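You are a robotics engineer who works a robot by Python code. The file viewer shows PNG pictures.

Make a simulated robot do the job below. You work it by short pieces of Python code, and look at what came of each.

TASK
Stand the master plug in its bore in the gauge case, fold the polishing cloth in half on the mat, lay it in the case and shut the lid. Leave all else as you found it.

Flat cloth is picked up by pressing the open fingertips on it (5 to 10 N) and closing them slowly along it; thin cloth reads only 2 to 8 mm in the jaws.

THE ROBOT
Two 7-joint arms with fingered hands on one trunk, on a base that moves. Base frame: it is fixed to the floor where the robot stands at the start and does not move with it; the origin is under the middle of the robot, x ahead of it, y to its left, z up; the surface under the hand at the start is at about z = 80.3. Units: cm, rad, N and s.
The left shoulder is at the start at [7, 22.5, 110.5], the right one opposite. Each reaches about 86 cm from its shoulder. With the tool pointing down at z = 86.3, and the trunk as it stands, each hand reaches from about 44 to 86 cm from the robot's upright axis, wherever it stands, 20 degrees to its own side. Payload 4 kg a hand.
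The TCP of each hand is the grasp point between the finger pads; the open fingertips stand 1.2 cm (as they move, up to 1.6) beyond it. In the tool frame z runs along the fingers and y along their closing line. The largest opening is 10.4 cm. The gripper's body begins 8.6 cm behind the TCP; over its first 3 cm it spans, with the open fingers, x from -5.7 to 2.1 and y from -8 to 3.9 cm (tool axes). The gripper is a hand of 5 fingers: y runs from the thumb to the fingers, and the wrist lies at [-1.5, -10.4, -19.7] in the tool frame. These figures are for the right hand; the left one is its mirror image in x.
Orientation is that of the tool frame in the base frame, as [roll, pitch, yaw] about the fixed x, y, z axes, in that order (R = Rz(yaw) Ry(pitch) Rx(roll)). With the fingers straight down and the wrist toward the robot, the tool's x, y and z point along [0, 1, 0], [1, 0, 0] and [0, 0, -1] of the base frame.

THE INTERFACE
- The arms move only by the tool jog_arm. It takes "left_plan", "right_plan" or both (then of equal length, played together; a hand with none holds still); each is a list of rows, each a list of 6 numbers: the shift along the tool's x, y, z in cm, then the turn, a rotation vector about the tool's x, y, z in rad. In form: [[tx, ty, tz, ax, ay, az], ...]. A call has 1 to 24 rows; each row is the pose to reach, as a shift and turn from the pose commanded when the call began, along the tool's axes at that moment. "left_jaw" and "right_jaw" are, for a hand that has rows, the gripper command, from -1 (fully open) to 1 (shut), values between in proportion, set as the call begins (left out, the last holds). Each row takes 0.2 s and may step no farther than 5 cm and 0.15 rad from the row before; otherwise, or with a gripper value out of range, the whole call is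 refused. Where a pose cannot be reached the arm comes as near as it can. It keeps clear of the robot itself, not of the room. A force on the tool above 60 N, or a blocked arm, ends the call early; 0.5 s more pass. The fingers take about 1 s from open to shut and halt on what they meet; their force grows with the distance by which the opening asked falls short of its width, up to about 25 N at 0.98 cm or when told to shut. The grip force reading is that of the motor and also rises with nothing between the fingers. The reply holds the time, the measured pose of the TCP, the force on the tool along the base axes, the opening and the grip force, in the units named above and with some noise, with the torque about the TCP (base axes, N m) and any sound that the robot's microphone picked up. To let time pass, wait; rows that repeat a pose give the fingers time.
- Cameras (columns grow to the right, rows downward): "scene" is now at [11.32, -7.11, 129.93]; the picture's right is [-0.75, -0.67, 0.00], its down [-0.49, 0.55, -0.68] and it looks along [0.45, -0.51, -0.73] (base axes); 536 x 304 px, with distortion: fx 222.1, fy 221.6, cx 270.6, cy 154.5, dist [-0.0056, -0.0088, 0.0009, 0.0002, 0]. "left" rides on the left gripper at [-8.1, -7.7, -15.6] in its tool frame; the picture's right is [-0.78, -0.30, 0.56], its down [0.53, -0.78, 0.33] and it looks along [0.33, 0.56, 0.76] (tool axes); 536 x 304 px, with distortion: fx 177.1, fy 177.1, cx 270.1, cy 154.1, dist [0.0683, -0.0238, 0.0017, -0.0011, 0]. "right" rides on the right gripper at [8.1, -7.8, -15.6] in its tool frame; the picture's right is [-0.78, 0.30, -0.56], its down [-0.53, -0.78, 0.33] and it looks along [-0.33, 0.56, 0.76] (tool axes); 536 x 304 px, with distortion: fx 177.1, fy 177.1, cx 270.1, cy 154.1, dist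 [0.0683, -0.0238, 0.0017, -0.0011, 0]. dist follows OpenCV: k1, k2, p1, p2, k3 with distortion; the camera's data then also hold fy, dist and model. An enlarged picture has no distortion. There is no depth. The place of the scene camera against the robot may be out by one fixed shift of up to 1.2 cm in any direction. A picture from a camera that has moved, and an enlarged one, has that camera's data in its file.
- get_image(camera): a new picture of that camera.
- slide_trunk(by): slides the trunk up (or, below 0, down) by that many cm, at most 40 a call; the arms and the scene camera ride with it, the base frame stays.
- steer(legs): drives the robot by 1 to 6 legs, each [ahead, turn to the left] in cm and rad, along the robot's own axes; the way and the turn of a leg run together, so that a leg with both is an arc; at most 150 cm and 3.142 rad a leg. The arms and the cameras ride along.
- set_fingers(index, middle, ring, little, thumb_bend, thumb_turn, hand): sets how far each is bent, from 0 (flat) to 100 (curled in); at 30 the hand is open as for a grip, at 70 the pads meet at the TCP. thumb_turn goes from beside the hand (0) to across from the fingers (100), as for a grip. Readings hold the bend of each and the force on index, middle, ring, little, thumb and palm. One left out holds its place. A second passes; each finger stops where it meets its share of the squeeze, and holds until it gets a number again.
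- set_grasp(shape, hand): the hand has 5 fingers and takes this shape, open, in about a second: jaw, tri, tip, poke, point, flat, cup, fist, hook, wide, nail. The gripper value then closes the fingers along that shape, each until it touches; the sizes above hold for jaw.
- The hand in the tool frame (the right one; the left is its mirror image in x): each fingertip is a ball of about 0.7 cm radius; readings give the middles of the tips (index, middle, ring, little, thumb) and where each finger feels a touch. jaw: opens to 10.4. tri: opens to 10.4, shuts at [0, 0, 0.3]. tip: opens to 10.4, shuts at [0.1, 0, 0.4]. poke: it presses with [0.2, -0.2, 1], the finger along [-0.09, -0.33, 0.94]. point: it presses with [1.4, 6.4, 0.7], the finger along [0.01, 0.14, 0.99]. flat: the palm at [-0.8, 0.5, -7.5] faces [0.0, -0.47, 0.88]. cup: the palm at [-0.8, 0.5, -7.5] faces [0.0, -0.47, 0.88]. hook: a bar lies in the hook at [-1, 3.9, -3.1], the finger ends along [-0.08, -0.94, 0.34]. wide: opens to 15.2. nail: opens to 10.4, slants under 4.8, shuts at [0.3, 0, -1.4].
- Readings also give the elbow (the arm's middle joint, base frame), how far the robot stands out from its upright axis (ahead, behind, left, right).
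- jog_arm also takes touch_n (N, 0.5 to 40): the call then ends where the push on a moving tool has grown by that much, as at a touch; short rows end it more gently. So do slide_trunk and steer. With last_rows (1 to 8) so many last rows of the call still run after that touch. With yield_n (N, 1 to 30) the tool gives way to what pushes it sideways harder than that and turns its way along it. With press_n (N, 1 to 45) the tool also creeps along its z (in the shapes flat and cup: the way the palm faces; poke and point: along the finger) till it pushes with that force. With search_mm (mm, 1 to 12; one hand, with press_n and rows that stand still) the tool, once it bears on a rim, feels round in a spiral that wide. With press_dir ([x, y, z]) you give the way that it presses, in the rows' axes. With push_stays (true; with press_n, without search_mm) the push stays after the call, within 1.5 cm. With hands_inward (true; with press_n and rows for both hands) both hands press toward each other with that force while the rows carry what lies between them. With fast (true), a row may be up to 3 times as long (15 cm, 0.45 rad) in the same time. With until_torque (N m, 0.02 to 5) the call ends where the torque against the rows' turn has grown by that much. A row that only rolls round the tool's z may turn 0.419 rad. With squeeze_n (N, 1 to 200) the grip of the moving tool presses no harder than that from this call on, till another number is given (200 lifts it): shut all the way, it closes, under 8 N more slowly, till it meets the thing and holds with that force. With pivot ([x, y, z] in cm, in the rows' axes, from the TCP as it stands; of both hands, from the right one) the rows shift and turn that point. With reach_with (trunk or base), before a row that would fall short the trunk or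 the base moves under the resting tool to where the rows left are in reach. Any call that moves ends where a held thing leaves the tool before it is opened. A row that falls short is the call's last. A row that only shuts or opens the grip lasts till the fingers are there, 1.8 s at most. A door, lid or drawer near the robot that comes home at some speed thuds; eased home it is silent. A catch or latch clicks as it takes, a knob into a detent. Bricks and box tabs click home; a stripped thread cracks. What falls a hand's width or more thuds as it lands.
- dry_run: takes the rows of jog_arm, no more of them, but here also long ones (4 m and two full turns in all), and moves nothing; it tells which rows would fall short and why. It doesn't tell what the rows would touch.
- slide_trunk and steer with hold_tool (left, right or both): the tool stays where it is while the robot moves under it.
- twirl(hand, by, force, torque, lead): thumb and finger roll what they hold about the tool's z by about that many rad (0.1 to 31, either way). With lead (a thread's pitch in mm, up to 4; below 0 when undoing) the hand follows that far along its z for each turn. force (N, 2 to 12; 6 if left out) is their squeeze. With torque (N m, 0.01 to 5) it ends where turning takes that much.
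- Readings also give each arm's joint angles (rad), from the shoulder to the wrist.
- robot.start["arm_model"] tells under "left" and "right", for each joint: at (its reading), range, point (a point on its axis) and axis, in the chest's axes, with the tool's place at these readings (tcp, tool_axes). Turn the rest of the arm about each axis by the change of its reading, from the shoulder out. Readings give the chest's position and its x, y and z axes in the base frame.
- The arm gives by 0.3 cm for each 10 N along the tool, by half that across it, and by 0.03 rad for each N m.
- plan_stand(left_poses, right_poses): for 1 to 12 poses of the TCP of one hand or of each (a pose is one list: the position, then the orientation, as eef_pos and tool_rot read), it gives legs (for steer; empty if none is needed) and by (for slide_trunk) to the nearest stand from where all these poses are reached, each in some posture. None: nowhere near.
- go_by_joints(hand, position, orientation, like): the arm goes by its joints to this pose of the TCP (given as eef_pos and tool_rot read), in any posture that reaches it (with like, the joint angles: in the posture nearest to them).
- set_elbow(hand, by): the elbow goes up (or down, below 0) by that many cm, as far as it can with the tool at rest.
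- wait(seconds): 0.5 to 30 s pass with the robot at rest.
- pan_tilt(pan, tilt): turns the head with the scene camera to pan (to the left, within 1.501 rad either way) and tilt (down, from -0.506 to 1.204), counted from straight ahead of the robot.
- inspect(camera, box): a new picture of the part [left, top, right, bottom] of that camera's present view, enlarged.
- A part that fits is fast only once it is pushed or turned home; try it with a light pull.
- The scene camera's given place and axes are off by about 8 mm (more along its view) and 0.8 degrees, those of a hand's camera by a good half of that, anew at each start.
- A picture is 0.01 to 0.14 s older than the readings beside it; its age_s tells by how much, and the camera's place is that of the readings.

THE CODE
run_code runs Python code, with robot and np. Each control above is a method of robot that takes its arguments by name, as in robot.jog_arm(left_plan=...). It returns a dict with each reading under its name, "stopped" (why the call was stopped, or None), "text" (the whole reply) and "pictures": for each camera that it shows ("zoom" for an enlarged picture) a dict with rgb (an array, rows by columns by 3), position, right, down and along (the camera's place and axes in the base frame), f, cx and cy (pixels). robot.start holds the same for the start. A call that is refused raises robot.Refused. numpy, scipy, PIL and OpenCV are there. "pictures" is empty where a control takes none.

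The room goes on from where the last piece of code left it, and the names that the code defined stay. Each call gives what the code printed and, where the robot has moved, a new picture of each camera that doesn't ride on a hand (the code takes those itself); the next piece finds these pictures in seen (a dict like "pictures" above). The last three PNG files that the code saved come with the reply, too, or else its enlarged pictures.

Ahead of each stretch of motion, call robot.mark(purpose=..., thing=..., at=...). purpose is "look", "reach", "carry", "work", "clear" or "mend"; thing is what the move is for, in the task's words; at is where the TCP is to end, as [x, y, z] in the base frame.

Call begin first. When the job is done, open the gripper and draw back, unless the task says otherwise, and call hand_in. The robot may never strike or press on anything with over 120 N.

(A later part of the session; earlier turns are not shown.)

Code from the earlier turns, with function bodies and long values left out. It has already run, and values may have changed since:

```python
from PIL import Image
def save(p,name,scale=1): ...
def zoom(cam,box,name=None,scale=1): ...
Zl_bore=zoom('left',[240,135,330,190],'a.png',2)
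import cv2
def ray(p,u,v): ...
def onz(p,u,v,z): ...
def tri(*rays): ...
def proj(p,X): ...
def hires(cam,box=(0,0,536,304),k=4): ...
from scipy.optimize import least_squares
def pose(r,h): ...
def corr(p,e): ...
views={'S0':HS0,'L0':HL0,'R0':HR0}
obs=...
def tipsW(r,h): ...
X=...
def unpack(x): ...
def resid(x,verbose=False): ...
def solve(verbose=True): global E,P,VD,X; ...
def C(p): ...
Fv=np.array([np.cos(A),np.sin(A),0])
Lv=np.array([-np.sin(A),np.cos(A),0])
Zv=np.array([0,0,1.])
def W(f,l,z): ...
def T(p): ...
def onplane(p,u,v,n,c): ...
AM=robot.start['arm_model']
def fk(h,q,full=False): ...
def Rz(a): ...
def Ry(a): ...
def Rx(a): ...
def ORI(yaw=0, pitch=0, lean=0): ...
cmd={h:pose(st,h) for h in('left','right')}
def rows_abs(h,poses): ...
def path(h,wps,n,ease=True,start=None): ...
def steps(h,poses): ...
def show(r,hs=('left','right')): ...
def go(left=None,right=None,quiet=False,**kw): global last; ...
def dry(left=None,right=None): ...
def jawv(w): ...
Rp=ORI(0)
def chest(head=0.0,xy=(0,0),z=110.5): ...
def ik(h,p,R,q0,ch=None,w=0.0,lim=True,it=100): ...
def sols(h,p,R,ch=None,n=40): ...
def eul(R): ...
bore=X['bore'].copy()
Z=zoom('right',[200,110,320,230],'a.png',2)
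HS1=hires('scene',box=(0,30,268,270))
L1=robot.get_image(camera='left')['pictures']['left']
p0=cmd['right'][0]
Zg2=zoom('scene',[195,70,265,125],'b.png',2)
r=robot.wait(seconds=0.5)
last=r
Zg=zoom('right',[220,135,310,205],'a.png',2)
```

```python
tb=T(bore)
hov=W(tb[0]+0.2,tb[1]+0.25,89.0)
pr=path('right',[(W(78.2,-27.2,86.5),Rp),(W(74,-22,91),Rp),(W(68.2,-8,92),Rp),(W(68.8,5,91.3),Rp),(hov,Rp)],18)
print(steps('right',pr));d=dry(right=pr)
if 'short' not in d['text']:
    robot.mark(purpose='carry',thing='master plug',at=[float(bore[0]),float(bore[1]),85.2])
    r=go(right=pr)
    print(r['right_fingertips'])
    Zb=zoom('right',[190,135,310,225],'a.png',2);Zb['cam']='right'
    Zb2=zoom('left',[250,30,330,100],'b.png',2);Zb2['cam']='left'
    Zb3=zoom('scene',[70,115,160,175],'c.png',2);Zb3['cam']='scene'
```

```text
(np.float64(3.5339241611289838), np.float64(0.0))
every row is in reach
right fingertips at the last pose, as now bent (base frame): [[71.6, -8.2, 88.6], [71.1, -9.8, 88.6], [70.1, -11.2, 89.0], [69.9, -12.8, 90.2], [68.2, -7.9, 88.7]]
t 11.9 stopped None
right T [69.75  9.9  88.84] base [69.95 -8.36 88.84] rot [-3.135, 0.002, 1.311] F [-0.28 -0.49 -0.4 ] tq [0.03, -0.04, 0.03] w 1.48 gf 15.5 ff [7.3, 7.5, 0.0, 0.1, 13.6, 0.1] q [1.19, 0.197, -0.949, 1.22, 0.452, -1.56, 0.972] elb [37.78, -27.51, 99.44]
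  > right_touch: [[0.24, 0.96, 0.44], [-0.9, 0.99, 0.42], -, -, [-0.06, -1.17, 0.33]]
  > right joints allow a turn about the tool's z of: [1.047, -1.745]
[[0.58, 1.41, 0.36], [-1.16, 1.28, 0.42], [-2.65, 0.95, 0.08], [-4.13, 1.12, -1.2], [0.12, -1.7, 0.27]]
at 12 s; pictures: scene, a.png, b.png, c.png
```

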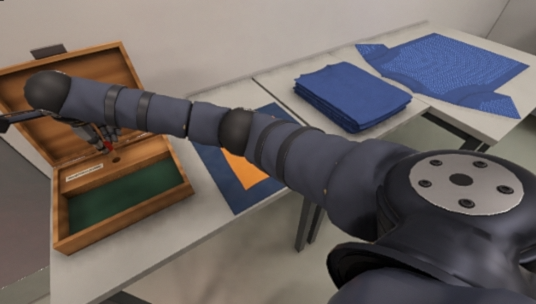

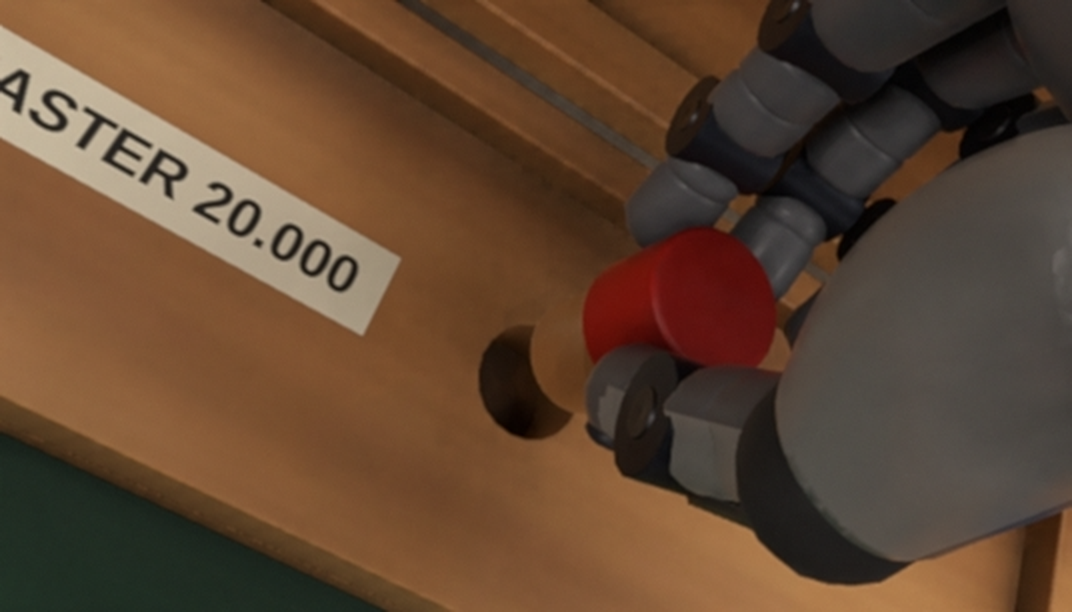

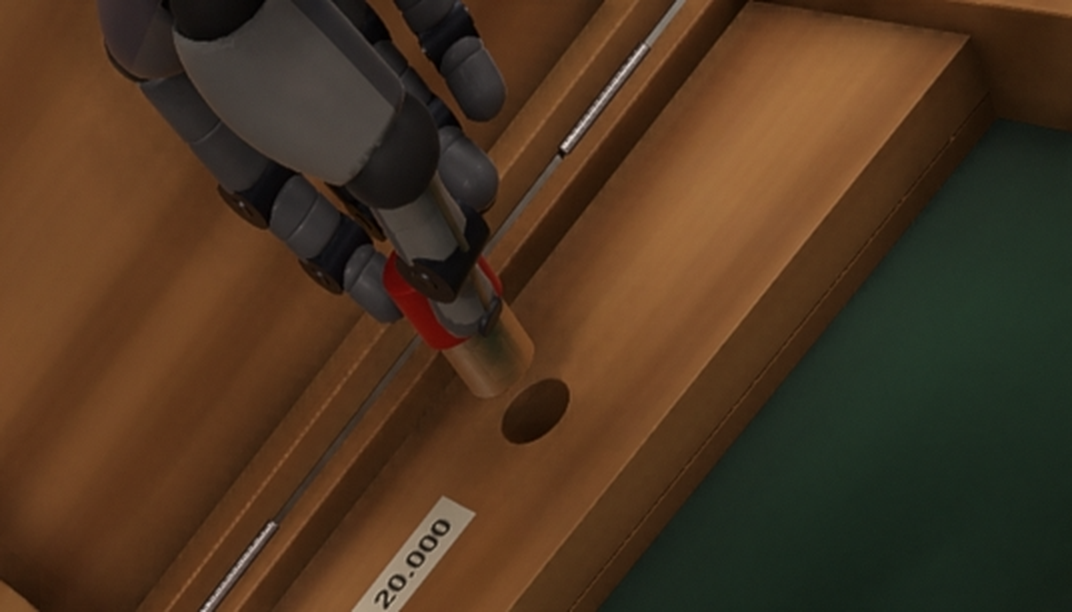

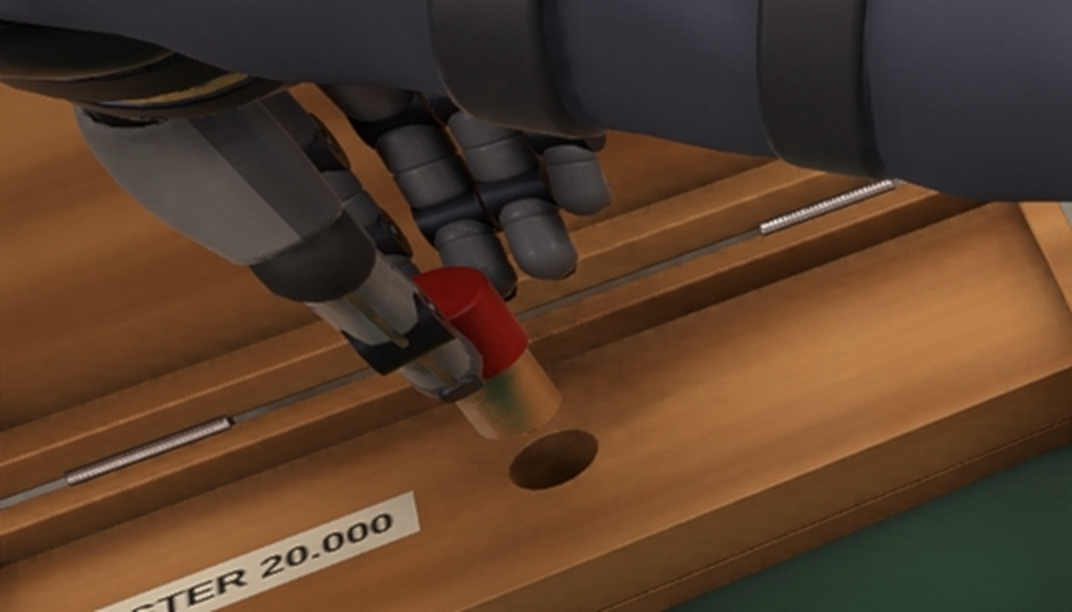

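```python
def h2(u,v): return (u/2-.25,v/2-.25)
views['R3']=Zb;views['L3']=Zb2;views['S3']=Zb3
obs['R3']=dict(lTR=h2(401,259),lBR=h2(363,336))
obs['L3']=dict(bore=h2(535.5,411),lTR=h2(444,497),lBR=h2(475,513),hR0=h2(564,152),hR1=h2(645,46),kFR=h2(969,36))
obs['S3']=dict(bore=h2(554,459.5),lTR=h2(413,491),lBR=h2(420,531),hR0=h2(762,229),hR1=h2(893,184))
s=solve(False)
print('bore',X['bore'],T(X['bore']))
cv={v:corr(views[v],E[views[v]['cam']]+VD[v]) for v in('R3','L3','S3')}
def circ(c,ax,rad,n=120):
    ax=ax/np.linalg.norm(ax);a=np.cross(ax,[1,0,0]);a/=np.linalg.norm(a);b=np.cross(ax,a);t=np.linspace(0,2*np.pi,n)
    return c+rad*(np.outer(np.cos(t),a)+np.outer(np.sin(t),b))
def pj(p,Xs): return np.array([proj(p,x) for x in Xs])
def sd(poly,pt): return cv2.pointPolygonTest(poly.astype('float32').reshape(-1,1,2),(float(pt[0]),float(pt[1])),True)
def hull(p,c0,c1,ax,rad): 
    pts=np.vstack([pj(p,circ(c0,ax,rad,60)),pj(p,circ(c1,ax,rad,60))]).astype('float32');return cv2.convexHull(pts)[:,0]
borepts={'R3':[(479,378),(490,344),(512,328),(487,410),(507,431),(532,439),(555,434)]}
redpts={'R3':[(584,322),(592,287),(612,267),(645,248),(700,227),(740,238),(768,275),(776,312),(768,350),(590,355)],'L3':[(384,285),(405,315),(425,341),(441,349),(500,285),(485,260)],'S3':[(414,280),(440,268),(468,267),(487,279),(505,303),(528,338),(520,360),(495,374)]}
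toppts={'R3':[(655,290),(664,258),(663,328),(690,357)]}
steelpts={'R3':[(531,355),(537,325),(541,388),(558,406),(575,413)],'L3':[(447,360),(470,390),(488,398),(515,383),(534,357),(530,338),(512,309)],'S3':[(462,410),(482,434),(505,439),(540,428),(558,407),(556,389),(535,358)]}
def rp(x):
    mid=x[:3];ax=np.array([x[3],x[4],1.]);ax/=np.linalg.norm(ax);r=[]
    for v,pts in redpts.items():
        H=hull(cv[v],mid,mid+ax*x[5],ax,1.19);r+=[sd(H,h2(*q)) for q in pts]
    for v,pts in toppts.items():
        H=pj(cv[v],circ(mid+ax*x[5],ax,1.15));r+=[sd(H,h2(*q))*.5 for q in pts]
    for v,pts in steelpts.items():
        H=hull(cv[v],mid,mid-ax*x[6],ax,1.0);r+=[sd(H,h2(*q)) for q in pts]
    return np.array(r)
x0=np.r_[cmd['right'][0]+[-.3,-.1,-1.8],0,0,2.2,2.0]
f=least_squares(rp,x0,diff_step=None,x_scale=1,jac=lambda x:np.array([(rp(x+0.01*e)-rp(x-0.01*e))/0.02 for e in np.eye(7)]).T)
x=f.x;print(x,np.degrees(x[3:5]),f.fun)
ax=np.array([x[3],x[4],1.]);ax/=np.linalg.norm(ax);tip=x[:3]-ax*x[6]
print('tip',T(tip),'bore',T(X['bore']),'tcp',T(cmd['right'][0]),T(pose(last,'right')[0]))
Hb=pj(cv['R3'],circ(X['bore'],Zv,1.04));print([round(sd(Hb,h2(*q)),1) for q in borepts['R3']])
for v in('L3','S3'): print(v,proj(cv[v],X['bore'])-obs[v]['bore'])
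```

```text
cost 24.52239417139142 {'scene': (array([-1.14,  0.5 ,  2.34]), array([-0.32, -0.16,  0.25])), 'left': (array([-0.05, -0.19, -0.17]), array([ 0.15,  0.16, -0.22])), 'right': (array([-0.23,  0.59,  0.22]), array([-0.38, -0.13,  0.13]))}
{'zt': np.float64(80.006), 'mx': np.float64(47.155), 'my': np.float64(-40.123), 'ma': np.float64(-0.26), 'mw': np.float64(16.711), 'md': np.float64(16.508), 'zm': np.float64(80.173), 'bx': np.float64(62.828), 'by': np.float64(-6.789), 'ba': np.float64(-0.262), 'bw': np.float64(13.966), 'bd': np.float64(11.917), 'wall': np.float64(0.972), 'zr': np.float64(84.547), 'zk': np.float64(83.56), 'yk': np.float64(3.038), 'zf': np.float64(81.006)}
bore [69.78 -8.65 83.56] [69.66  9.58 83.56]
[70.07 -8.78 87.32  0.05 -0.03  1.93  2.05] [ 2.73 -1.6 ] [ 0.4   0.36  0.44 -0.51  0.45 -1.24 -0.88 -0.15  0.47 -0.11  0.54  0.24
  0.4   0.1   0.14 -0.02  1.39  0.38  1.12  1.51  1.09  0.62 -1.22  0.18
  0.21  1.   -0.12  0.93  0.5   0.14  0.39  0.37  0.64 -0.28 -0.06 -0.19
  0.1  -0.69 -0.42 -1.21 -0.27  0.03 -0.57 -1.01  0.66  0.95  0.51]
tip [69.86  9.56 85.27] bore [69.66  9.58 83.56] tcp [69.89  9.93 89.  ] [69.75  9.9  88.84]
[0.2, -0.8, -1.4, 0.9, 1.4, 1.0, -0.0]
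L3 [-0.12  0.31]
S3 [ 0.13 -0.07]
at 12 s; pictures: none, as the robot has not moved
```

```python
s_=Zb['f']/Zg['f'];M=np.array([[s_,0,Zb['cx']-s_*Zg['cx']],[0,s_,Zb['cy']-s_*Zg['cy']]])
w=cv2.warpAffine(Zg['rgb'],M,(536,306))
a=cv2.resize(w[90:230,240:410],None,fx=4,fy=4,interpolation=cv2.INTER_CUBIC);b=cv2.resize(Zb['rgb'][90:230,240:410],None,fx=4,fy=4,interpolation=cv2.INTER_CUBIC)
out=np.hstack([a,b])
for X0 in(0,680):
    for gx in range(0,680,80): out[:,X0+gx]=(out[:,X0+gx]*.5+[0,100,100])
for gy in range(0,560,80): out[gy]=(out[gy]*.5+[0,100,100])
Image.fromarray(out).save('a.png')
print(pose(last,'right')[1][:,2], Zb['position'],Zb['along'],T(Zb['position']))
```

```text
[-0.01 -0.   -1.  ] [ 64.67   1.28 104.52] [ 0.45 -0.47 -0.76] [ 62.17  17.86 104.52]
at 12 s; pictures: a.png
```

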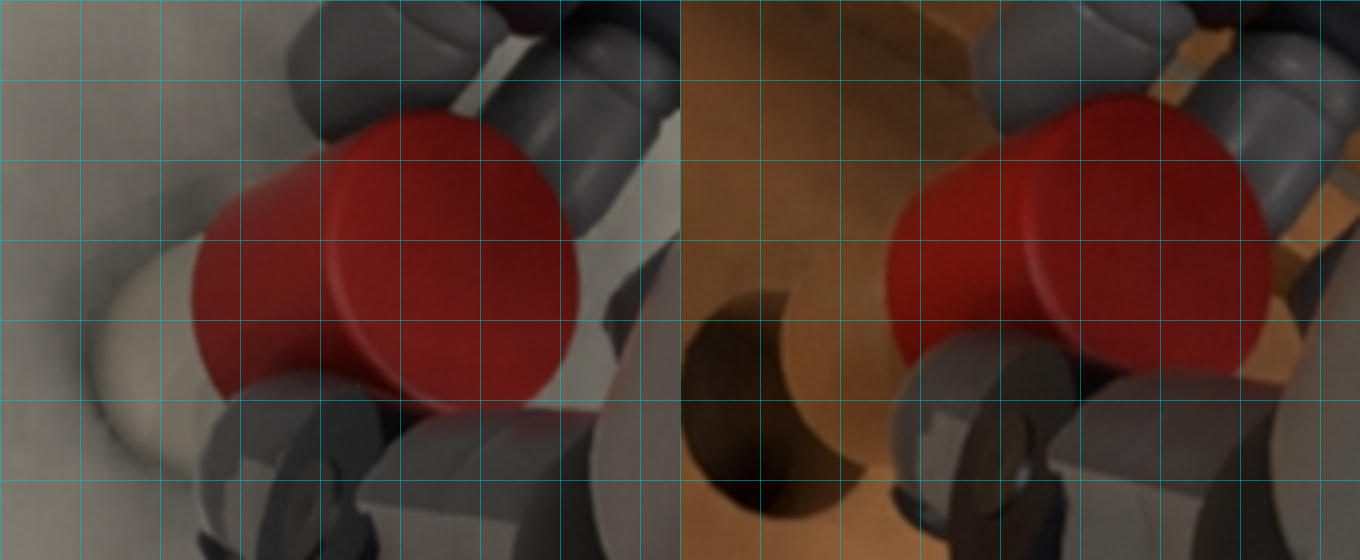

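```python
c0=T(cmd['right'][0]);f_,l_=c0[0]-0.25,c0[1]+0.0
pr=[(W(f_,l_,z),Rp) for z in(88.6,88.1,87.7,87.35,87.0,86.65,86.3,85.9,85.5,85.2,84.9,84.7)]
r=go(right=pr,touch_n=4)
print(r['right_fingertips'])
Zb2=zoom('left',[250,30,330,100],'b.png',2);Zb3=zoom('scene',[70,115,160,175],'c.png',2)
```

```text
t 14.8 stopped stopped in row 12 (right hand): the force on the tool changed by as much as was asked; the commanded pose now lies on the row's line, as far along as the tool got
right T [69.54  9.87 85.55] base [69.74 -8.34 85.55] rot [-3.137, 0.0, 1.309] F [-0.39  0.31  1.  ] tq [0.0, 0.02, 0.01] w 1.55 gf 15.9 ff [8.3, 9.3, 0.0, 0.0, 13.8, 0.0] q [1.147, 0.206, -0.984, 1.215, 0.438, -1.504, 1.005] elb [37.12, -27.73, 97.82]
  > right_touch: [[0.42, 0.93, 0.4], [-0.78, 0.93, 0.3], -, -, [-0.09, -1.29, 0.26]]
  > right joints allow a turn about the tool's z of: [1.047, -1.745]
  > stopped in row 12 (right hand): the force on the tool changed by as much as was asked; the commanded pose now lies on the row's line, as far along as the tool got
[[0.52, 1.3, 0.25], [-0.99, 1.31, 0.36], [-2.65, 0.95, 0.08], [-4.13, 1.12, -1.2], [-0.06, -1.77, 0.36]]
at 15 s; pictures: scene, b.png, c.png
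```

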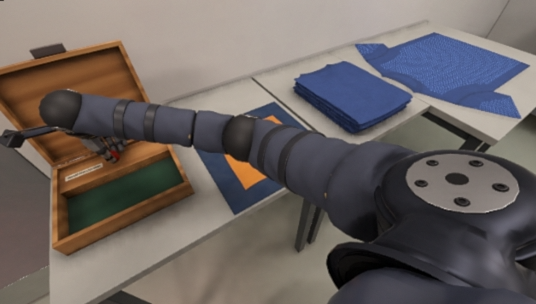

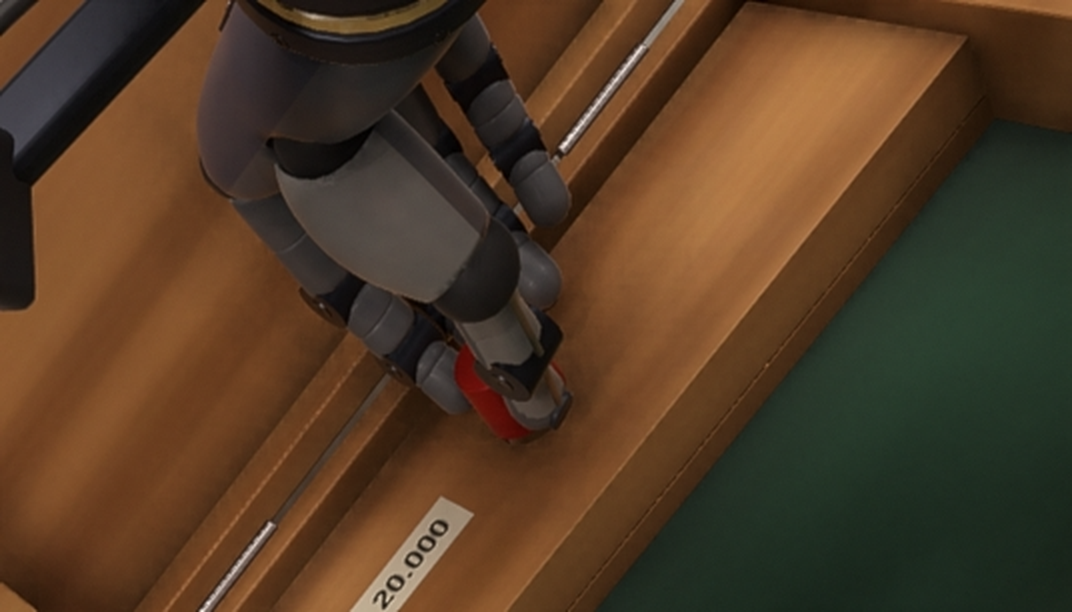

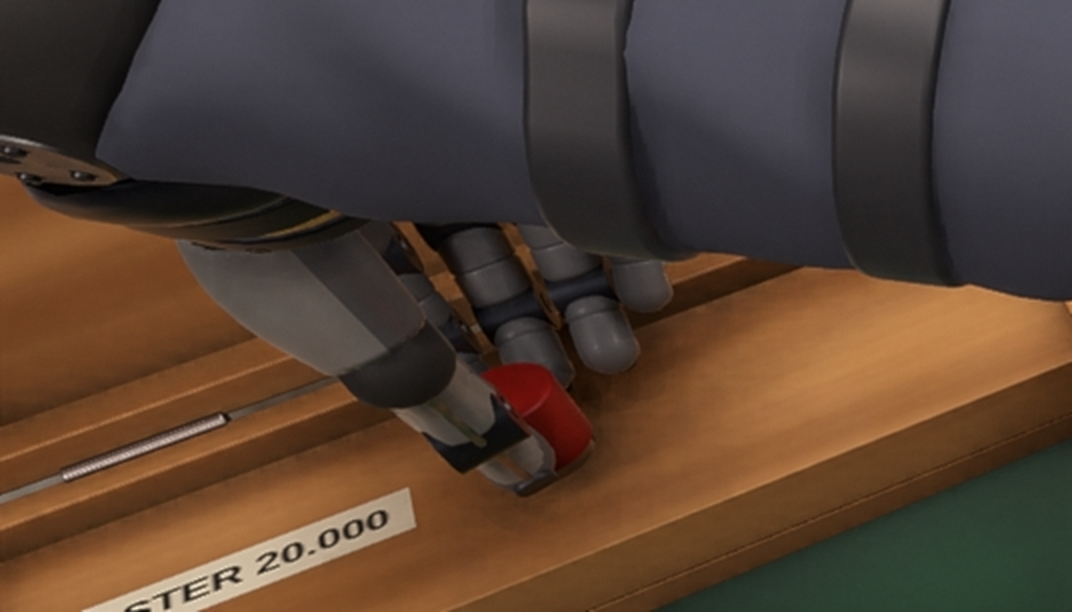

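```python
robot.mark(purpose='work',thing='master plug',at=[float(a) for a in cmd['right'][0]-[0,0,0.2]])
r=go(right=[cmd['right']]*5,press_n=8)
print(r['right_fingertips'])
Zb2=zoom('left',[265,60,315,95],'b.png',2);Zb3=zoom('scene',[95,140,140,170],'c.png',2)
```

```text
t 16.1 stopped None
right T [69.52  9.88 85.51] base [69.72 -8.32 85.51] rot [3.14, -0.003, 1.31] F [-0.38 -0.52  8.  ] tq [-0.03, 0.03, -0.01] w 1.46 gf 15.4 ff [7.1, 9.2, 0.1, 0.0, 14.8, 0.1] q [1.145, 0.206, -0.984, 1.215, 0.433, -1.499, 1.007] elb [37.35, -27.64, 97.84]
  > right_touch: [[0.36, 0.86, 0.41], [-0.81, 0.92, 0.29], -, -, [-0.07, -1.32, 0.33]]
  > right joints allow a turn about the tool's z of: [1.047, -1.745]
[[0.67, 1.19, 0.44], [-1.11, 1.34, 0.26], [-2.65, 0.95, 0.08], [-4.13, 1.12, -1.2], [-0.06, -1.77, 0.36]]
at 16 s; pictures: scene, b.png, c.png
```

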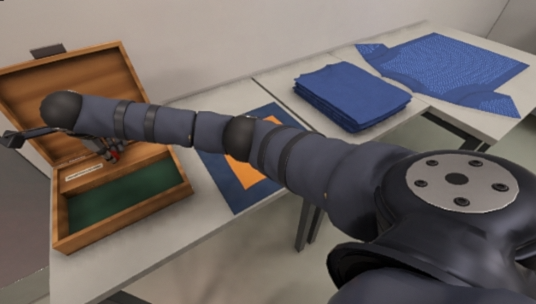

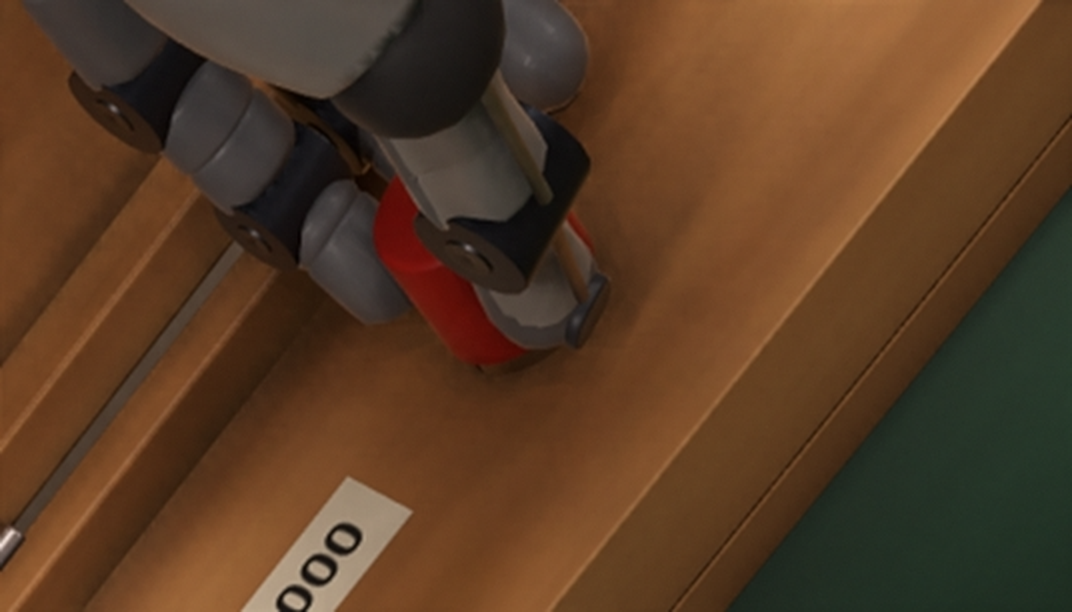

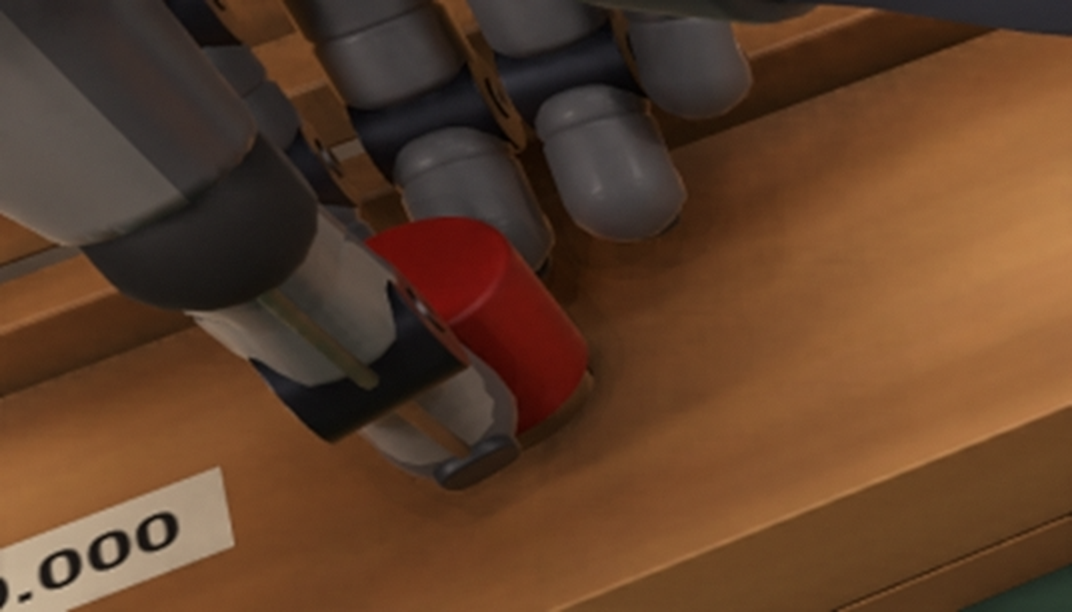

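```python
q=corr(Zl_bore,E['left']+VD['L0'])
b0=onz(q,672.5/2-.25,330.5/2-.25,P['zk'])
for dz in (1.4,1.6,1.8,2.0,2.2):
    H=pj(q,circ(b0-[0,0,dz],Zv,1.04));print(dz,[round(sd(H,h2(*u)),1) for u in[(660,375),(663,347),(678,320),(700,304)]])
print('tip now',85.51-(83.7-80.0),'block',P['zk'])
def best(h,p,R,ch,q0):
    # posture with the widest margin along the self-motion near q0
    rg=np.array(AM[h]['range']);q,e,el=ik(h,p,R,q0,ch)
    return q,e,el,min((q-rg[:,0]).min(),(rg[:,1]-q).min())
qR=np.array(last['right_joint angles']);qL=np.array(last['left_joint angles']);print(qL)
for head in(-0.35,-0.5,-0.62):
  ch=chest(head);print('heading',head)
  for nm,f,lc,hw,z,o in[('pinch',46.5,-26.3,9.3,81.5,(18,0,0)),('lay',62,-26.9,9.3,83,(15,-35,0)),('pinch2',57,-26.6,8,81.8,(30,0,0)),('tray',56,9.6,8,82.5,(30,0,0))]:
    for h,sg,q0 in(('left',1,[1.2,0.6,-1.2,1.7,-1.0,1.2,-1.8]),('right',-1,qR)):
        q,e,el,m=best(h,W(f,lc+sg*hw,z),ORI(-sg*o[0],o[1]),ch,q0);print('  ',nm,h,q,'e %.3f m %.2f'%(e,m),Rz(-head)@el)
```

```text
1.4 [2.6, 3.8, 3.5, 2.5]
1.6 [0.4, 0.9, 0.5, 0.0]
1.8 [-1.9, -2.0, -2.5, -2.5]
2.0 [-4.3, -4.9, -5.5, -5.1]
2.2 [-6.7, -7.8, -8.4, -7.8]
tip now 81.81 block 83.56044552460068
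[ 1.79  1.   -1.59  2.12 -1.72  1.1  -2.56]
heading -0.35
   pinch left [ 1.54  0.01 -1.83  1.7  -2.3   1.32 -1.49] e 0.000 m 0.42 [ 39.97  21.04 109.  ]
   pinch right [ 0.61  1.27 -0.76  2.01  1.12 -0.93  0.29] e 0.000 m 0.50 [ 14.44 -53.62 102.29]
   lay left [ 1.47 -0.38 -1.67  0.1  -1.39  1.37 -2.76] e 0.108 m 0.02 [ 38.63  13.31 107.98]
   lay right [ 1.33  0.37 -0.9   0.48  1.11 -1.61 -0.28] e 0.000 m 0.39 [ 37.71 -33.02 104.34]
   pinch2 left [ 1.46  0.03 -1.71  1.32 -2.21  1.04 -2.06] e 0.000 m 0.43 [ 39.81  21.37 106.74]
   pinch2 right [ 0.88  0.95 -0.85  1.57  1.3  -1.05 -0.18] e 0.000 m 0.95 [ 23.65 -48.42  98.58]
   tray left [ 1.18  1.06 -1.35  1.93 -2.1   0.94 -2.61] e 0.000 m 0.39 [ 23.58  50.4  104.18]
   tray right [ 1.01  0.21 -1.11  1.61  0.67 -1.33  0.56] e 0.000 m 0.61 [ 35.11 -27.64  93.92]
heading -0.5
   pinch left [ 1.53  0.19 -1.82  1.84 -2.34  1.39 -1.41] e 0.000 m 0.53 [ 39.7   26.94 108.74]
   pinch right [ 0.78  1.   -0.85  1.9   1.08 -1.07  0.2 ] e 0.000 m 0.61 [ 21.32 -49.43  97.82]
   lay left [ 1.46 -0.1  -1.52  0.46 -1.58  1.38 -2.57] e 0.000 m 0.30 [ 39.42  17.18 107.05]
   lay right [ 1.47  0.04 -0.98  0.05  1.11 -1.51 -0.46] e 0.100 m 0.02 [ 39.17 -27.4  104.78]
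   pinch2 left [ 1.46  0.24 -1.7   1.5  -2.27  1.1  -1.96] e 0.000 m 0.59 [ 39.27  28.48 106.65]
   pinch2 right [ 1.01  0.7  -0.93  1.42  1.26 -1.1  -0.25] e 0.000 m 0.91 [ 29.77 -42.59  97.5 ]
   tray left [ 1.13  1.31 -1.35  2.05 -2.11  0.88 -2.54] e 0.000 m 0.46 [ 16.52  53.92 106.51]
   tray right [ 1.05  0.02 -1.16  1.45  0.69 -1.27  0.48] e 0.000 m 0.42 [ 36.08 -21.36  94.85]
heading -0.62
   pinch left [ 1.52  0.34 -1.81  1.94 -2.36  1.45 -1.36] e 0.000 m 0.50 [ 38.67  31.71 108.4 ]
   pinch right [ 0.88  0.81 -0.93  1.8   1.06 -1.12  0.13] e 0.000 m 0.71 [ 26.17 -45.24  96.13]
   lay left [ 1.44  0.19 -1.5   0.81 -1.62  1.38 -2.39] e 0.000 m 0.59 [ 39.53  26.74 106.5 ]
   lay right [ 1.47 -0.09 -0.99  0.05  1.08 -1.5  -0.44] e 0.189 m 0.02 [ 39.53 -23.09 104.72]
   pinch2 left [ 1.45  0.42 -1.68  1.63 -2.31  1.15 -1.9 ] e 0.000 m 0.55 [ 37.71  34.03 106.45]
   pinch2 right [ 1.08  0.51 -0.98  1.27  1.25 -1.12 -0.32] e 0.000 m 0.89 [ 33.61 -37.07  97.44]
   tray left [ 1.11  1.52 -1.38  2.12 -2.12  0.8  -2.49] e 0.000 m 0.39 [ 10.44  55.37 109.2 ]
   tray right [ 1.08 -0.13 -1.21  1.31  0.73 -1.22  0.41] e 0.000 m 0.27 [ 35.98 -16.36  95.85]
at 16 s; pictures: none, as the robot has not moved
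```

```python
HEAD=-0.43
oL=lambda yaw=10,pitch=0,lean=4: ORI(-yaw,pitch,-lean)
oR=lambda yaw=10,pitch=0,lean=4: ORI(yaw,pitch,lean)
camoff={'left':np.array([-8.1,-7.7,-15.6]),'right':np.array([8.1,-7.8,-15.6])}
hL=W(46.8,-17.3,90);hR=W(46.4,-35.4,90)
print('cams',T(hL+oL()@camoff['left']),T(hR+oR()@camoff['right']))
ch=chest(HEAD)
for nm,f,lc,hw,z,o in[('pinch',46.5,-26.3,9.1,81.5,(10,0,4)),('top',54.5,-26.6,9.1,88,(5,-10,7)),('lay',62,-26.9,9.1,83,(0,-20,10)),('pinch2',57,-26.6,8,81.8,(20,0,4)),('carry',58,-10,8,95,(20,0,4)),('tray',57,9.6,8,82.5,(20,0,4))]:
    for h,sg,q0,of in(('left',1,[1.5,0.2,-1.8,1.7,-2.2,1.2,-1.6],oL),('right',-1,qR,oR)):
        q,e,el,m=best(h,W(f,lc+sg*hw,z),of(*o),ch,q0);print('  ',nm,h,q,'e %.3f m %.2f'%(e,m),Rz(-HEAD)@el)
B=Rz(-HEAD)
c0=T(cmd['right'][0])
pr=path('right',[(W(c0[0]-.1,c0[1],87.2),Rp),(W(c0[0]-2.0,c0[1]-1.5,90),Rp),(B@hR,B@oR())],14)
pr=[(cmd['right'][0]+[0,0,0.1],Rp)]*3+pr
pl=[cmd['left']]*5+path('left',[(B@hL,B@oL())],12)
print(steps('right',pr),steps('left',pl))
for a,b in zip(pl,pr): print(np.linalg.norm(a[0]+a[1]@camoff['left']-b[0]-b[1]@camoff['right']).round(1),end=' ')
d=dry(left=pl,right=pr)
```

```text
cams [ 38.   -22.85 106.13] [ 37.5  -29.87 106.13]
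   pinch left [ 1.52  0.1  -1.81  1.78 -2.33  1.4  -1.3 ] e 0.000 m 0.50 [ 39.94  23.99 108.34]
   pinch right [ 0.66  1.11 -0.77  1.97  1.05 -1.04  0.41] e 0.000 m 0.54 [ 17.88 -51.45  98.88]
   top left [ 1.61  0.14 -1.67  1.46 -1.99  1.31 -1.6 ] e 0.000 m 0.54 [ 39.93  25.05 111.46]
   top right [ 0.99  0.79 -0.73  1.57  1.12 -1.45  0.32] e 0.000 m 0.55 [ 28.   -44.95  98.4 ]
   lay left [ 1.5   0.   -1.66  0.92 -1.79  1.2  -1.91] e 0.000 m 0.40 [ 39.89  20.59 108.03]
   lay right [ 1.16  0.49 -0.82  0.96  1.06 -1.45  0.18] e 0.000 m 0.56 [ 34.8  -36.75  99.77]
   pinch2 left [ 1.52  0.13 -1.78  1.43 -2.23  1.08 -1.75] e 0.000 m 0.53 [ 39.9  24.7 108.3]
   pinch2 right [ 0.92  0.81 -0.86  1.52  1.2  -1.09 -0.  ] e 0.000 m 0.92 [ 26.65 -45.45  97.16]
   carry left [ 1.77  0.63 -1.7   1.83 -1.97  1.15 -1.98] e 0.000 m 0.68 [ 34.23  40.48 115.78]
   carry right [ 1.15  0.48 -0.83  1.65  1.   -1.48  0.39] e 0.000 m 0.53 [ 34.95 -36.31  99.57]
   tray left [ 1.67  1.16 -1.96  1.98 -2.13  0.76 -2.21] e 0.000 m 0.53 [ 21.82  52.06 111.16]
   tray right [ 1.01  0.09 -1.11  1.5   0.61 -1.32  0.68] e 0.000 m 0.49 [ 35.51 -23.54  93.83]
(np.float64(2.6625194140079764), np.float64(0.08394025138492053)) (np.float64(2.8801456024687737), np.float64(0.06892445680089104))
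31.1 31.1 31.1 30.6 29.3 27.2 25.1 22.6 19.8 16.9 13.9 11.2 9.1 7.6 6.9 6.8 7.0 every row is in reach
left fingertips at the last pose, as now bent (base frame): [[54.8, -9.8, 89.8], [54.9, -8.1, 89.5], [55.0, -6.3, 89.8], [54.7, -4.7, 91.6], [43.1, -9.1, 89.8]]
right fingertips at the last pose, as now bent (base frame): [[52.7, -26.0, 89.2], [53.4, -27.7, 89.2], [53.6, -29.3, 89.3], [54.3, -30.8, 90.5], [50.1, -27.7, 89.3]]
at 16 s; pictures: scene
```

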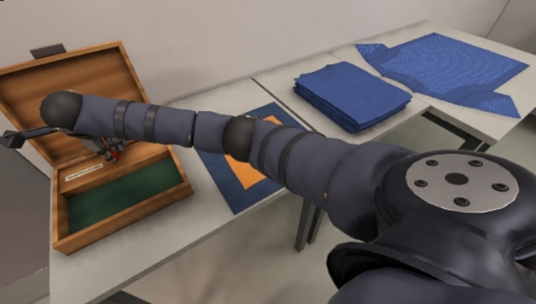

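```python
oL=lambda yaw=12,pitch=0,lean=5: ORI(-yaw,pitch,-lean)
oR=lambda yaw=12,pitch=0,lean=5: ORI(yaw,pitch,lean)
pr=path('right',[(W(c0[0]-.05,c0[1],87.4),Rp),(W(c0[0]-2.0,c0[1]-1.5,90),Rp),(B@hR,B@oR())],14)
pr=[(cmd['right'][0]+[0,0,0.0],Rp)]*3+pr
pl=[cmd['left']]*4+path('left',[(B@hL,B@oL())],13)
robot.mark(purpose='clear',thing='master plug',at=[float(a) for a in B@hR])
r=go(left=pl,right=pr,right_jaw=jawv(4.2),left_jaw=jawv(4.2))
Zp=zoom('scene',[85,135,150,180],'c.png',2)
print(r['stands out'])
```

```text
t 21.0 stopped None
left T [49.65  3.8  89.99] base [48.96 -9.09 89.99] rot [-3.138, 0.087, 1.533] F [ 0.3  -0.34 -0.3 ] tq [-0.02, 0.03, 0.01] w 4.25 gf 0.0 ff [0.0, 0.0, 0.1, 0.0, 0.1, 0.1] q [1.649, 0.148, -1.672, 1.827, -2.171, 1.454, -1.403] elb [40.12, 25.5, 112.71]
right T [ 57.08 -12.92  89.68] base [ 51.84 -27.16  89.68] rot [-3.138, -0.087, 1.952] F [ 1.02  0.06 -0.4 ] tq [-0.01, 0.01, 0.01] w 4.11 gf 0.0 ff [0.0, 0.0, 0.1, 0.1, 0.1, 0.0] q [0.744, 1.082, -0.586, 1.995, 1.204, -1.269, 0.333] elb [19.46, -50.86, 99.55]
  > left joints allow a turn about the tool's z of: [1.047, -5.411]
  > right joints allow a turn about the tool's z of: [2.618, -3.142]
[58.7, 27.0, 31.1, 59.1]
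at 21 s; pictures: scene, c.png
```

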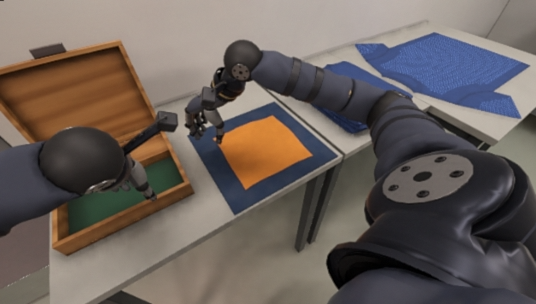

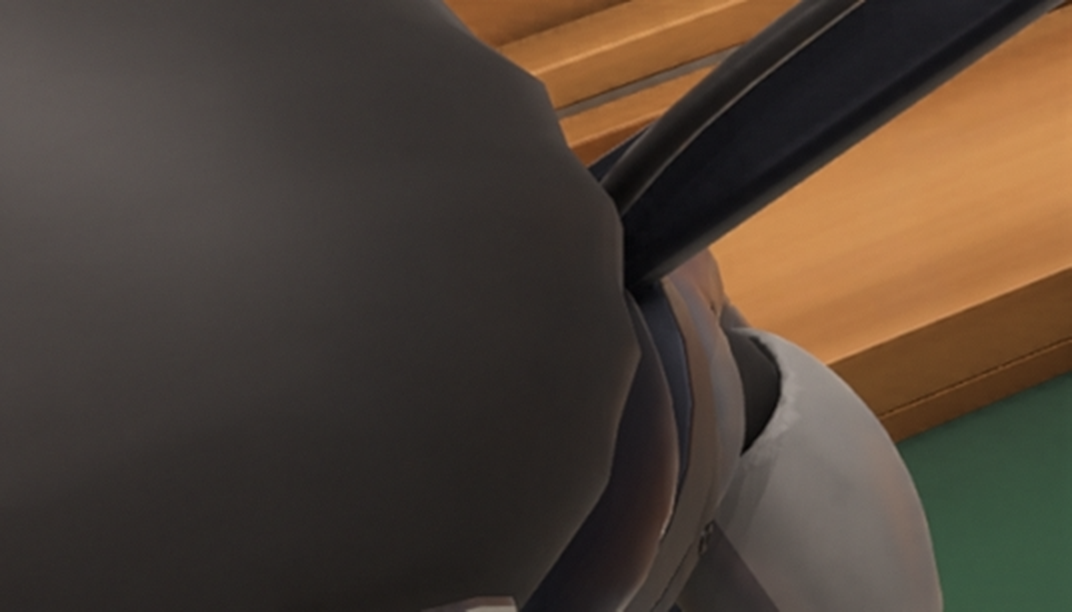

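```python
robot.mark(purpose='reach',thing='polishing cloth',at=[float(a) for a in hR])
r=robot.steer(legs=[[0,HEAD]]);last=r;show(r);print(r['robot x, y, heading'],r['chest position'])
robot.mark(purpose='look',thing='polishing cloth and gauge case',at=[float(a) for a in r['right_eef_pos']])
r=robot.pan_tilt(pan=0.0,tilt=0.85);last=r;show(r)
for h in cmd: cmd[h]=pose(r,h)
HS4=hires('scene',box=(70,20,470,290),k=3);save(HS4,'a.png')
L4=robot.get_image(camera='left')['pictures']['left'];R4=robot.get_image(camera='right')['pictures']['right']
save(L4,'b.png',2);save(R4,'c.png',2)
```

```text
t 23.0 stopped None
left T [ 46.82 -17.2   90.01] base [ 40.82 -28.66  90.01] rot [-3.14, 0.088, 1.106] F [ 0.15 -0.17  0.7 ] tq [0.02, 0.01, 0.02] w 4.25 gf 0.1 ff [0.1, 0.1, 0.0, 0.0, 0.1, 0.0] q [1.648, 0.148, -1.674, 1.827, -2.173, 1.452, -1.403] elb [46.74, 6.79, 112.79]
right T [ 46.63 -35.35  89.63] base [ 35.98 -46.15  89.63] rot [-3.138, -0.087, 1.523] F [ 0.37 -0.21 -0.6 ] tq [-0.03, 0.04, 0.03] w 4.11 gf 0.0 ff [0.0, 0.0, 0.0, 0.1, 0.0, 0.0] q [0.745, 1.082, -0.586, 1.995, 1.203, -1.269, 0.335] elb [-3.5, -54.85, 99.33]
[-0.04, 0.2, -0.429] [0.1, -0.09, 110.37]
t 24.5 stopped None
left T [ 46.83 -17.18  90.02] base [ 40.84 -28.64  90.02] rot [-3.14, 0.088, 1.106] F [-0.35 -0.61 -0.2 ] tq [-0.01, 0.0, 0.04] w 4.25 gf 0.1 ff [0.0, 0.1, 0.1, 0.1, 0.0, 0.0] q [1.648, 0.148, -1.674, 1.827, -2.173, 1.452, -1.403] elb [46.74, 6.79, 112.79]
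right T [ 46.65 -35.32  89.64] base [ 36.   -46.12  89.64] rot [-3.138, -0.087, 1.523] F [ 0.23 -0.87 -0.4 ] tq [-0.03, 0.0, -0.02] w 4.11 gf 0.1 ff [0.1, 0.0, 0.1, 0.0, 0.1, 0.0] q [0.744, 1.082, -0.586, 1.995, 1.203, -1.269, 0.335] elb [-3.5, -54.85, 99.33]
at 25 s; pictures: scene, a.png, b.png, c.png
```

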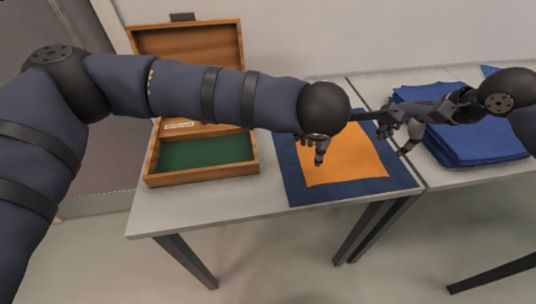

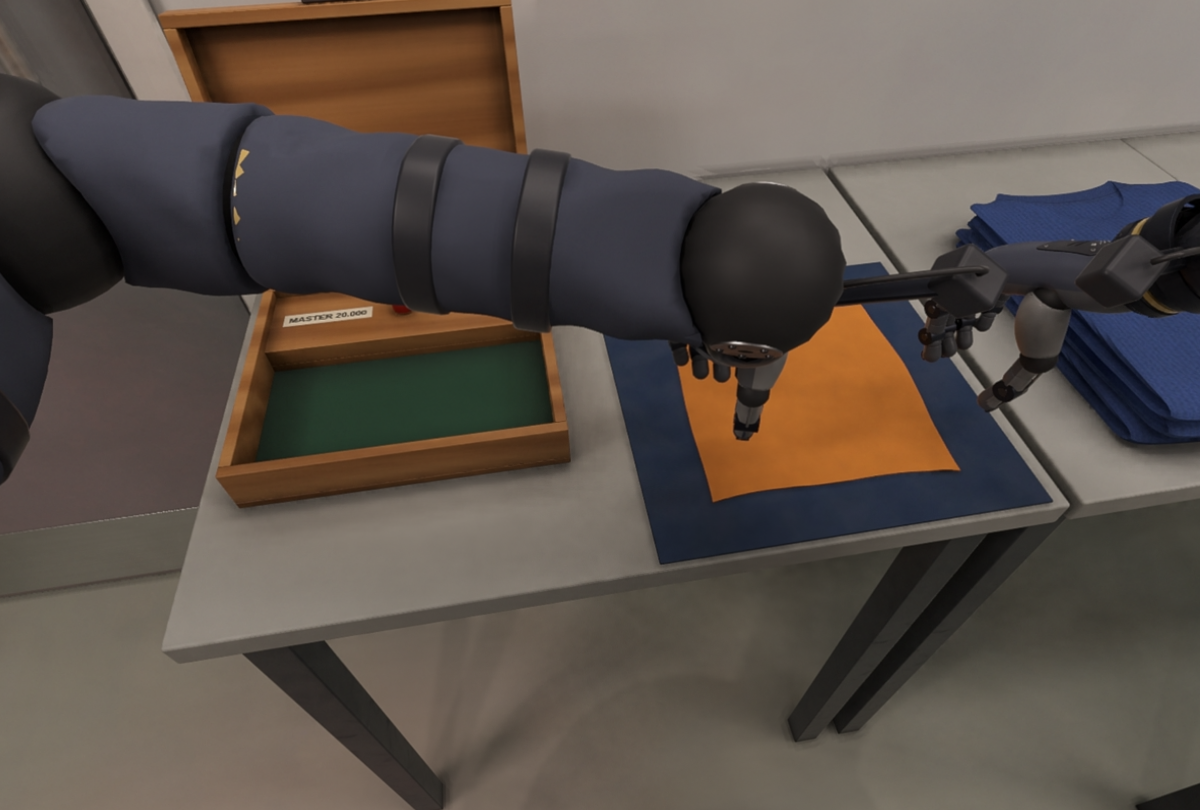

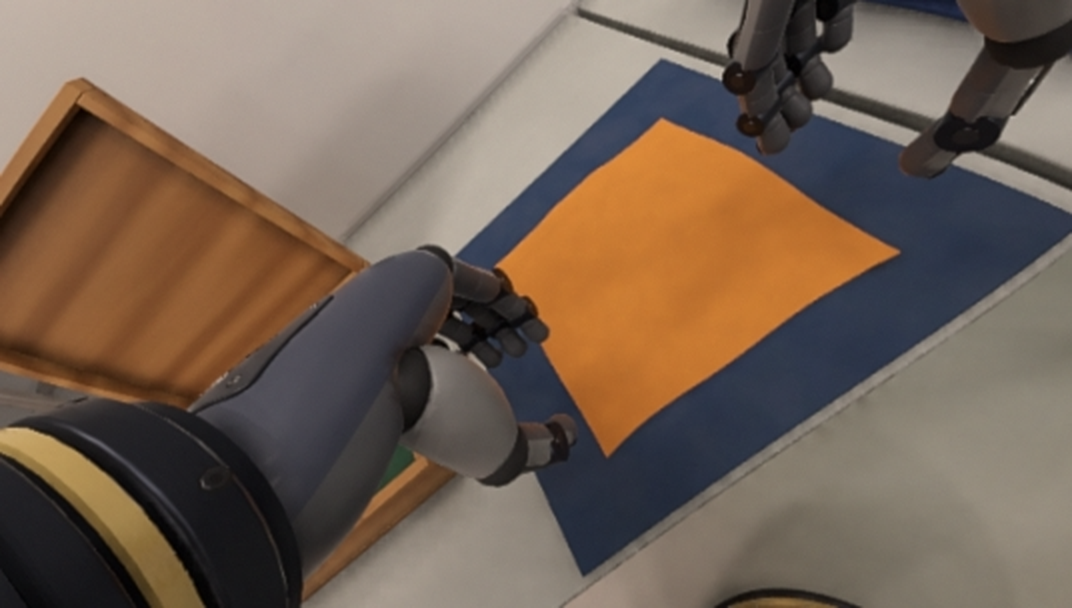

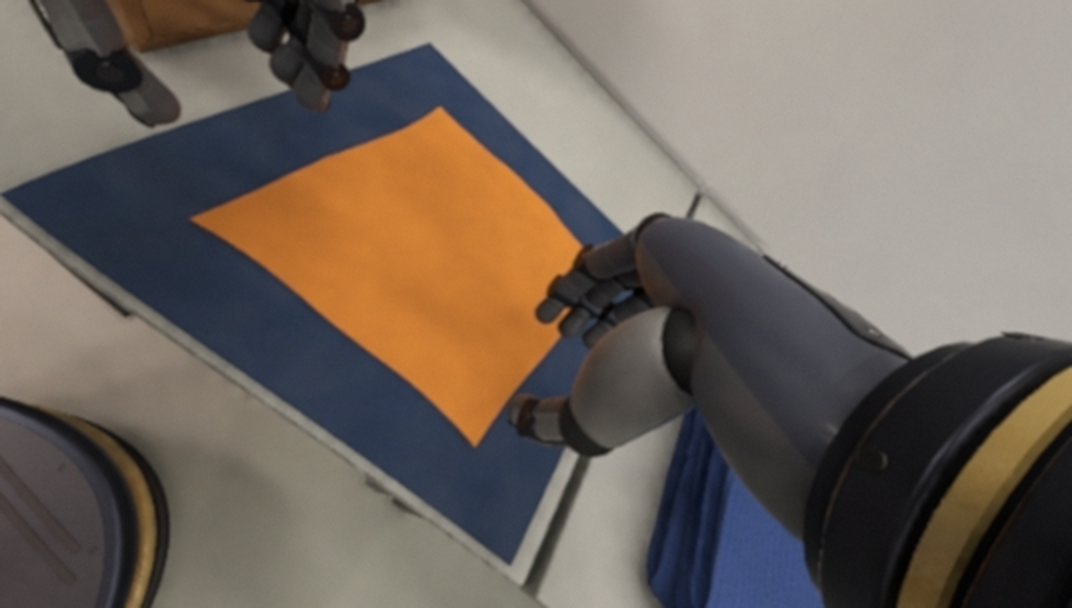

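```python
from PIL import ImageDraw
def topview(p,f0,f1,l0,l1,z,s=25):
    fs=np.arange(f1,f0,-1/s);ls=np.arange(l1,l0,-1/s)
    Lg,Fg=np.meshgrid(ls,fs)
    Xw=Fg[...,None]*Fv+Lg[...,None]*Lv+z*Zv
    d=Xw-p['position'];dep=d@p['along'];x=d@p['right']/dep;y=d@p['down']/dep
    if p.get('dist') is not None:
        k1,k2,p1,p2,k3=p['dist'];r2=np.minimum(x*x+y*y,3.5);g=1+k1*r2+k2*r2*r2
        x,y=x*g+2*p1*x*y+p2*(r2+2*x*x),y*g+p1*(r2+2*y*y)+2*p2*x*y
    im=cv2.remap(p['rgb'],(p['f']*x+p['cx']).astype('float32'),(p.get('fy',p['f'])*y+p['cy']).astype('float32'),cv2.INTER_LINEAR)
    I=Image.fromarray(im);D=ImageDraw.Draw(I,'RGBA')
    for f in range(int(np.ceil(f0)),int(f1)+1):
        if f%2==0: yy=(f1-f)*s;D.line([(0,yy),(I.width,yy)],fill=(255,255,255,50));D.text((2,yy+1),str(f),fill=(255,255,0,255))
    for l in range(int(np.ceil(l0)),int(l1)+1):
        if l%2==0: xx=(l1-l)*s;D.line([(xx,0),(xx,I.height)],fill=(255,255,255,50));D.text((xx+2,2),str(l),fill=(255,255,0,255))
    return np.array(I)
def grab(cam):
    p=robot.get_image(camera=cam)['pictures'][cam];p['cam']=cam;return p
L4['cam']='left';R4['cam']='right'
a=topview(C(L4),40,70,-42,-12,80.45,22);b=topview(C(R4),40,70,-42,-12,80.45,22);c=topview(C(HS4),40,70,-42,-12,80.45,22)
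Image.fromarray(np.hstack([a,b,c])).save('a.png')
print([T(x) for x in tipsW(last,'left')],[T(x) for x in tipsW(last,'right')],sep='\n')
```

```text
[array([ 49.4 , -18.32,  89.69]), array([ 49.77, -16.61,  89.47]), array([ 50.19, -15.11,  89.74]), array([ 50.74, -13.63,  90.94]), array([ 43.97, -16.64,  89.76])]
[array([ 49.28, -34.08,  89.3 ]), array([ 49.62, -35.8 ,  89.09]), array([ 50.07, -37.38,  89.36]), array([ 50.54, -38.92,  90.57]), array([ 43.85, -35.88,  89.33])]
at 25 s; pictures: a.png
```

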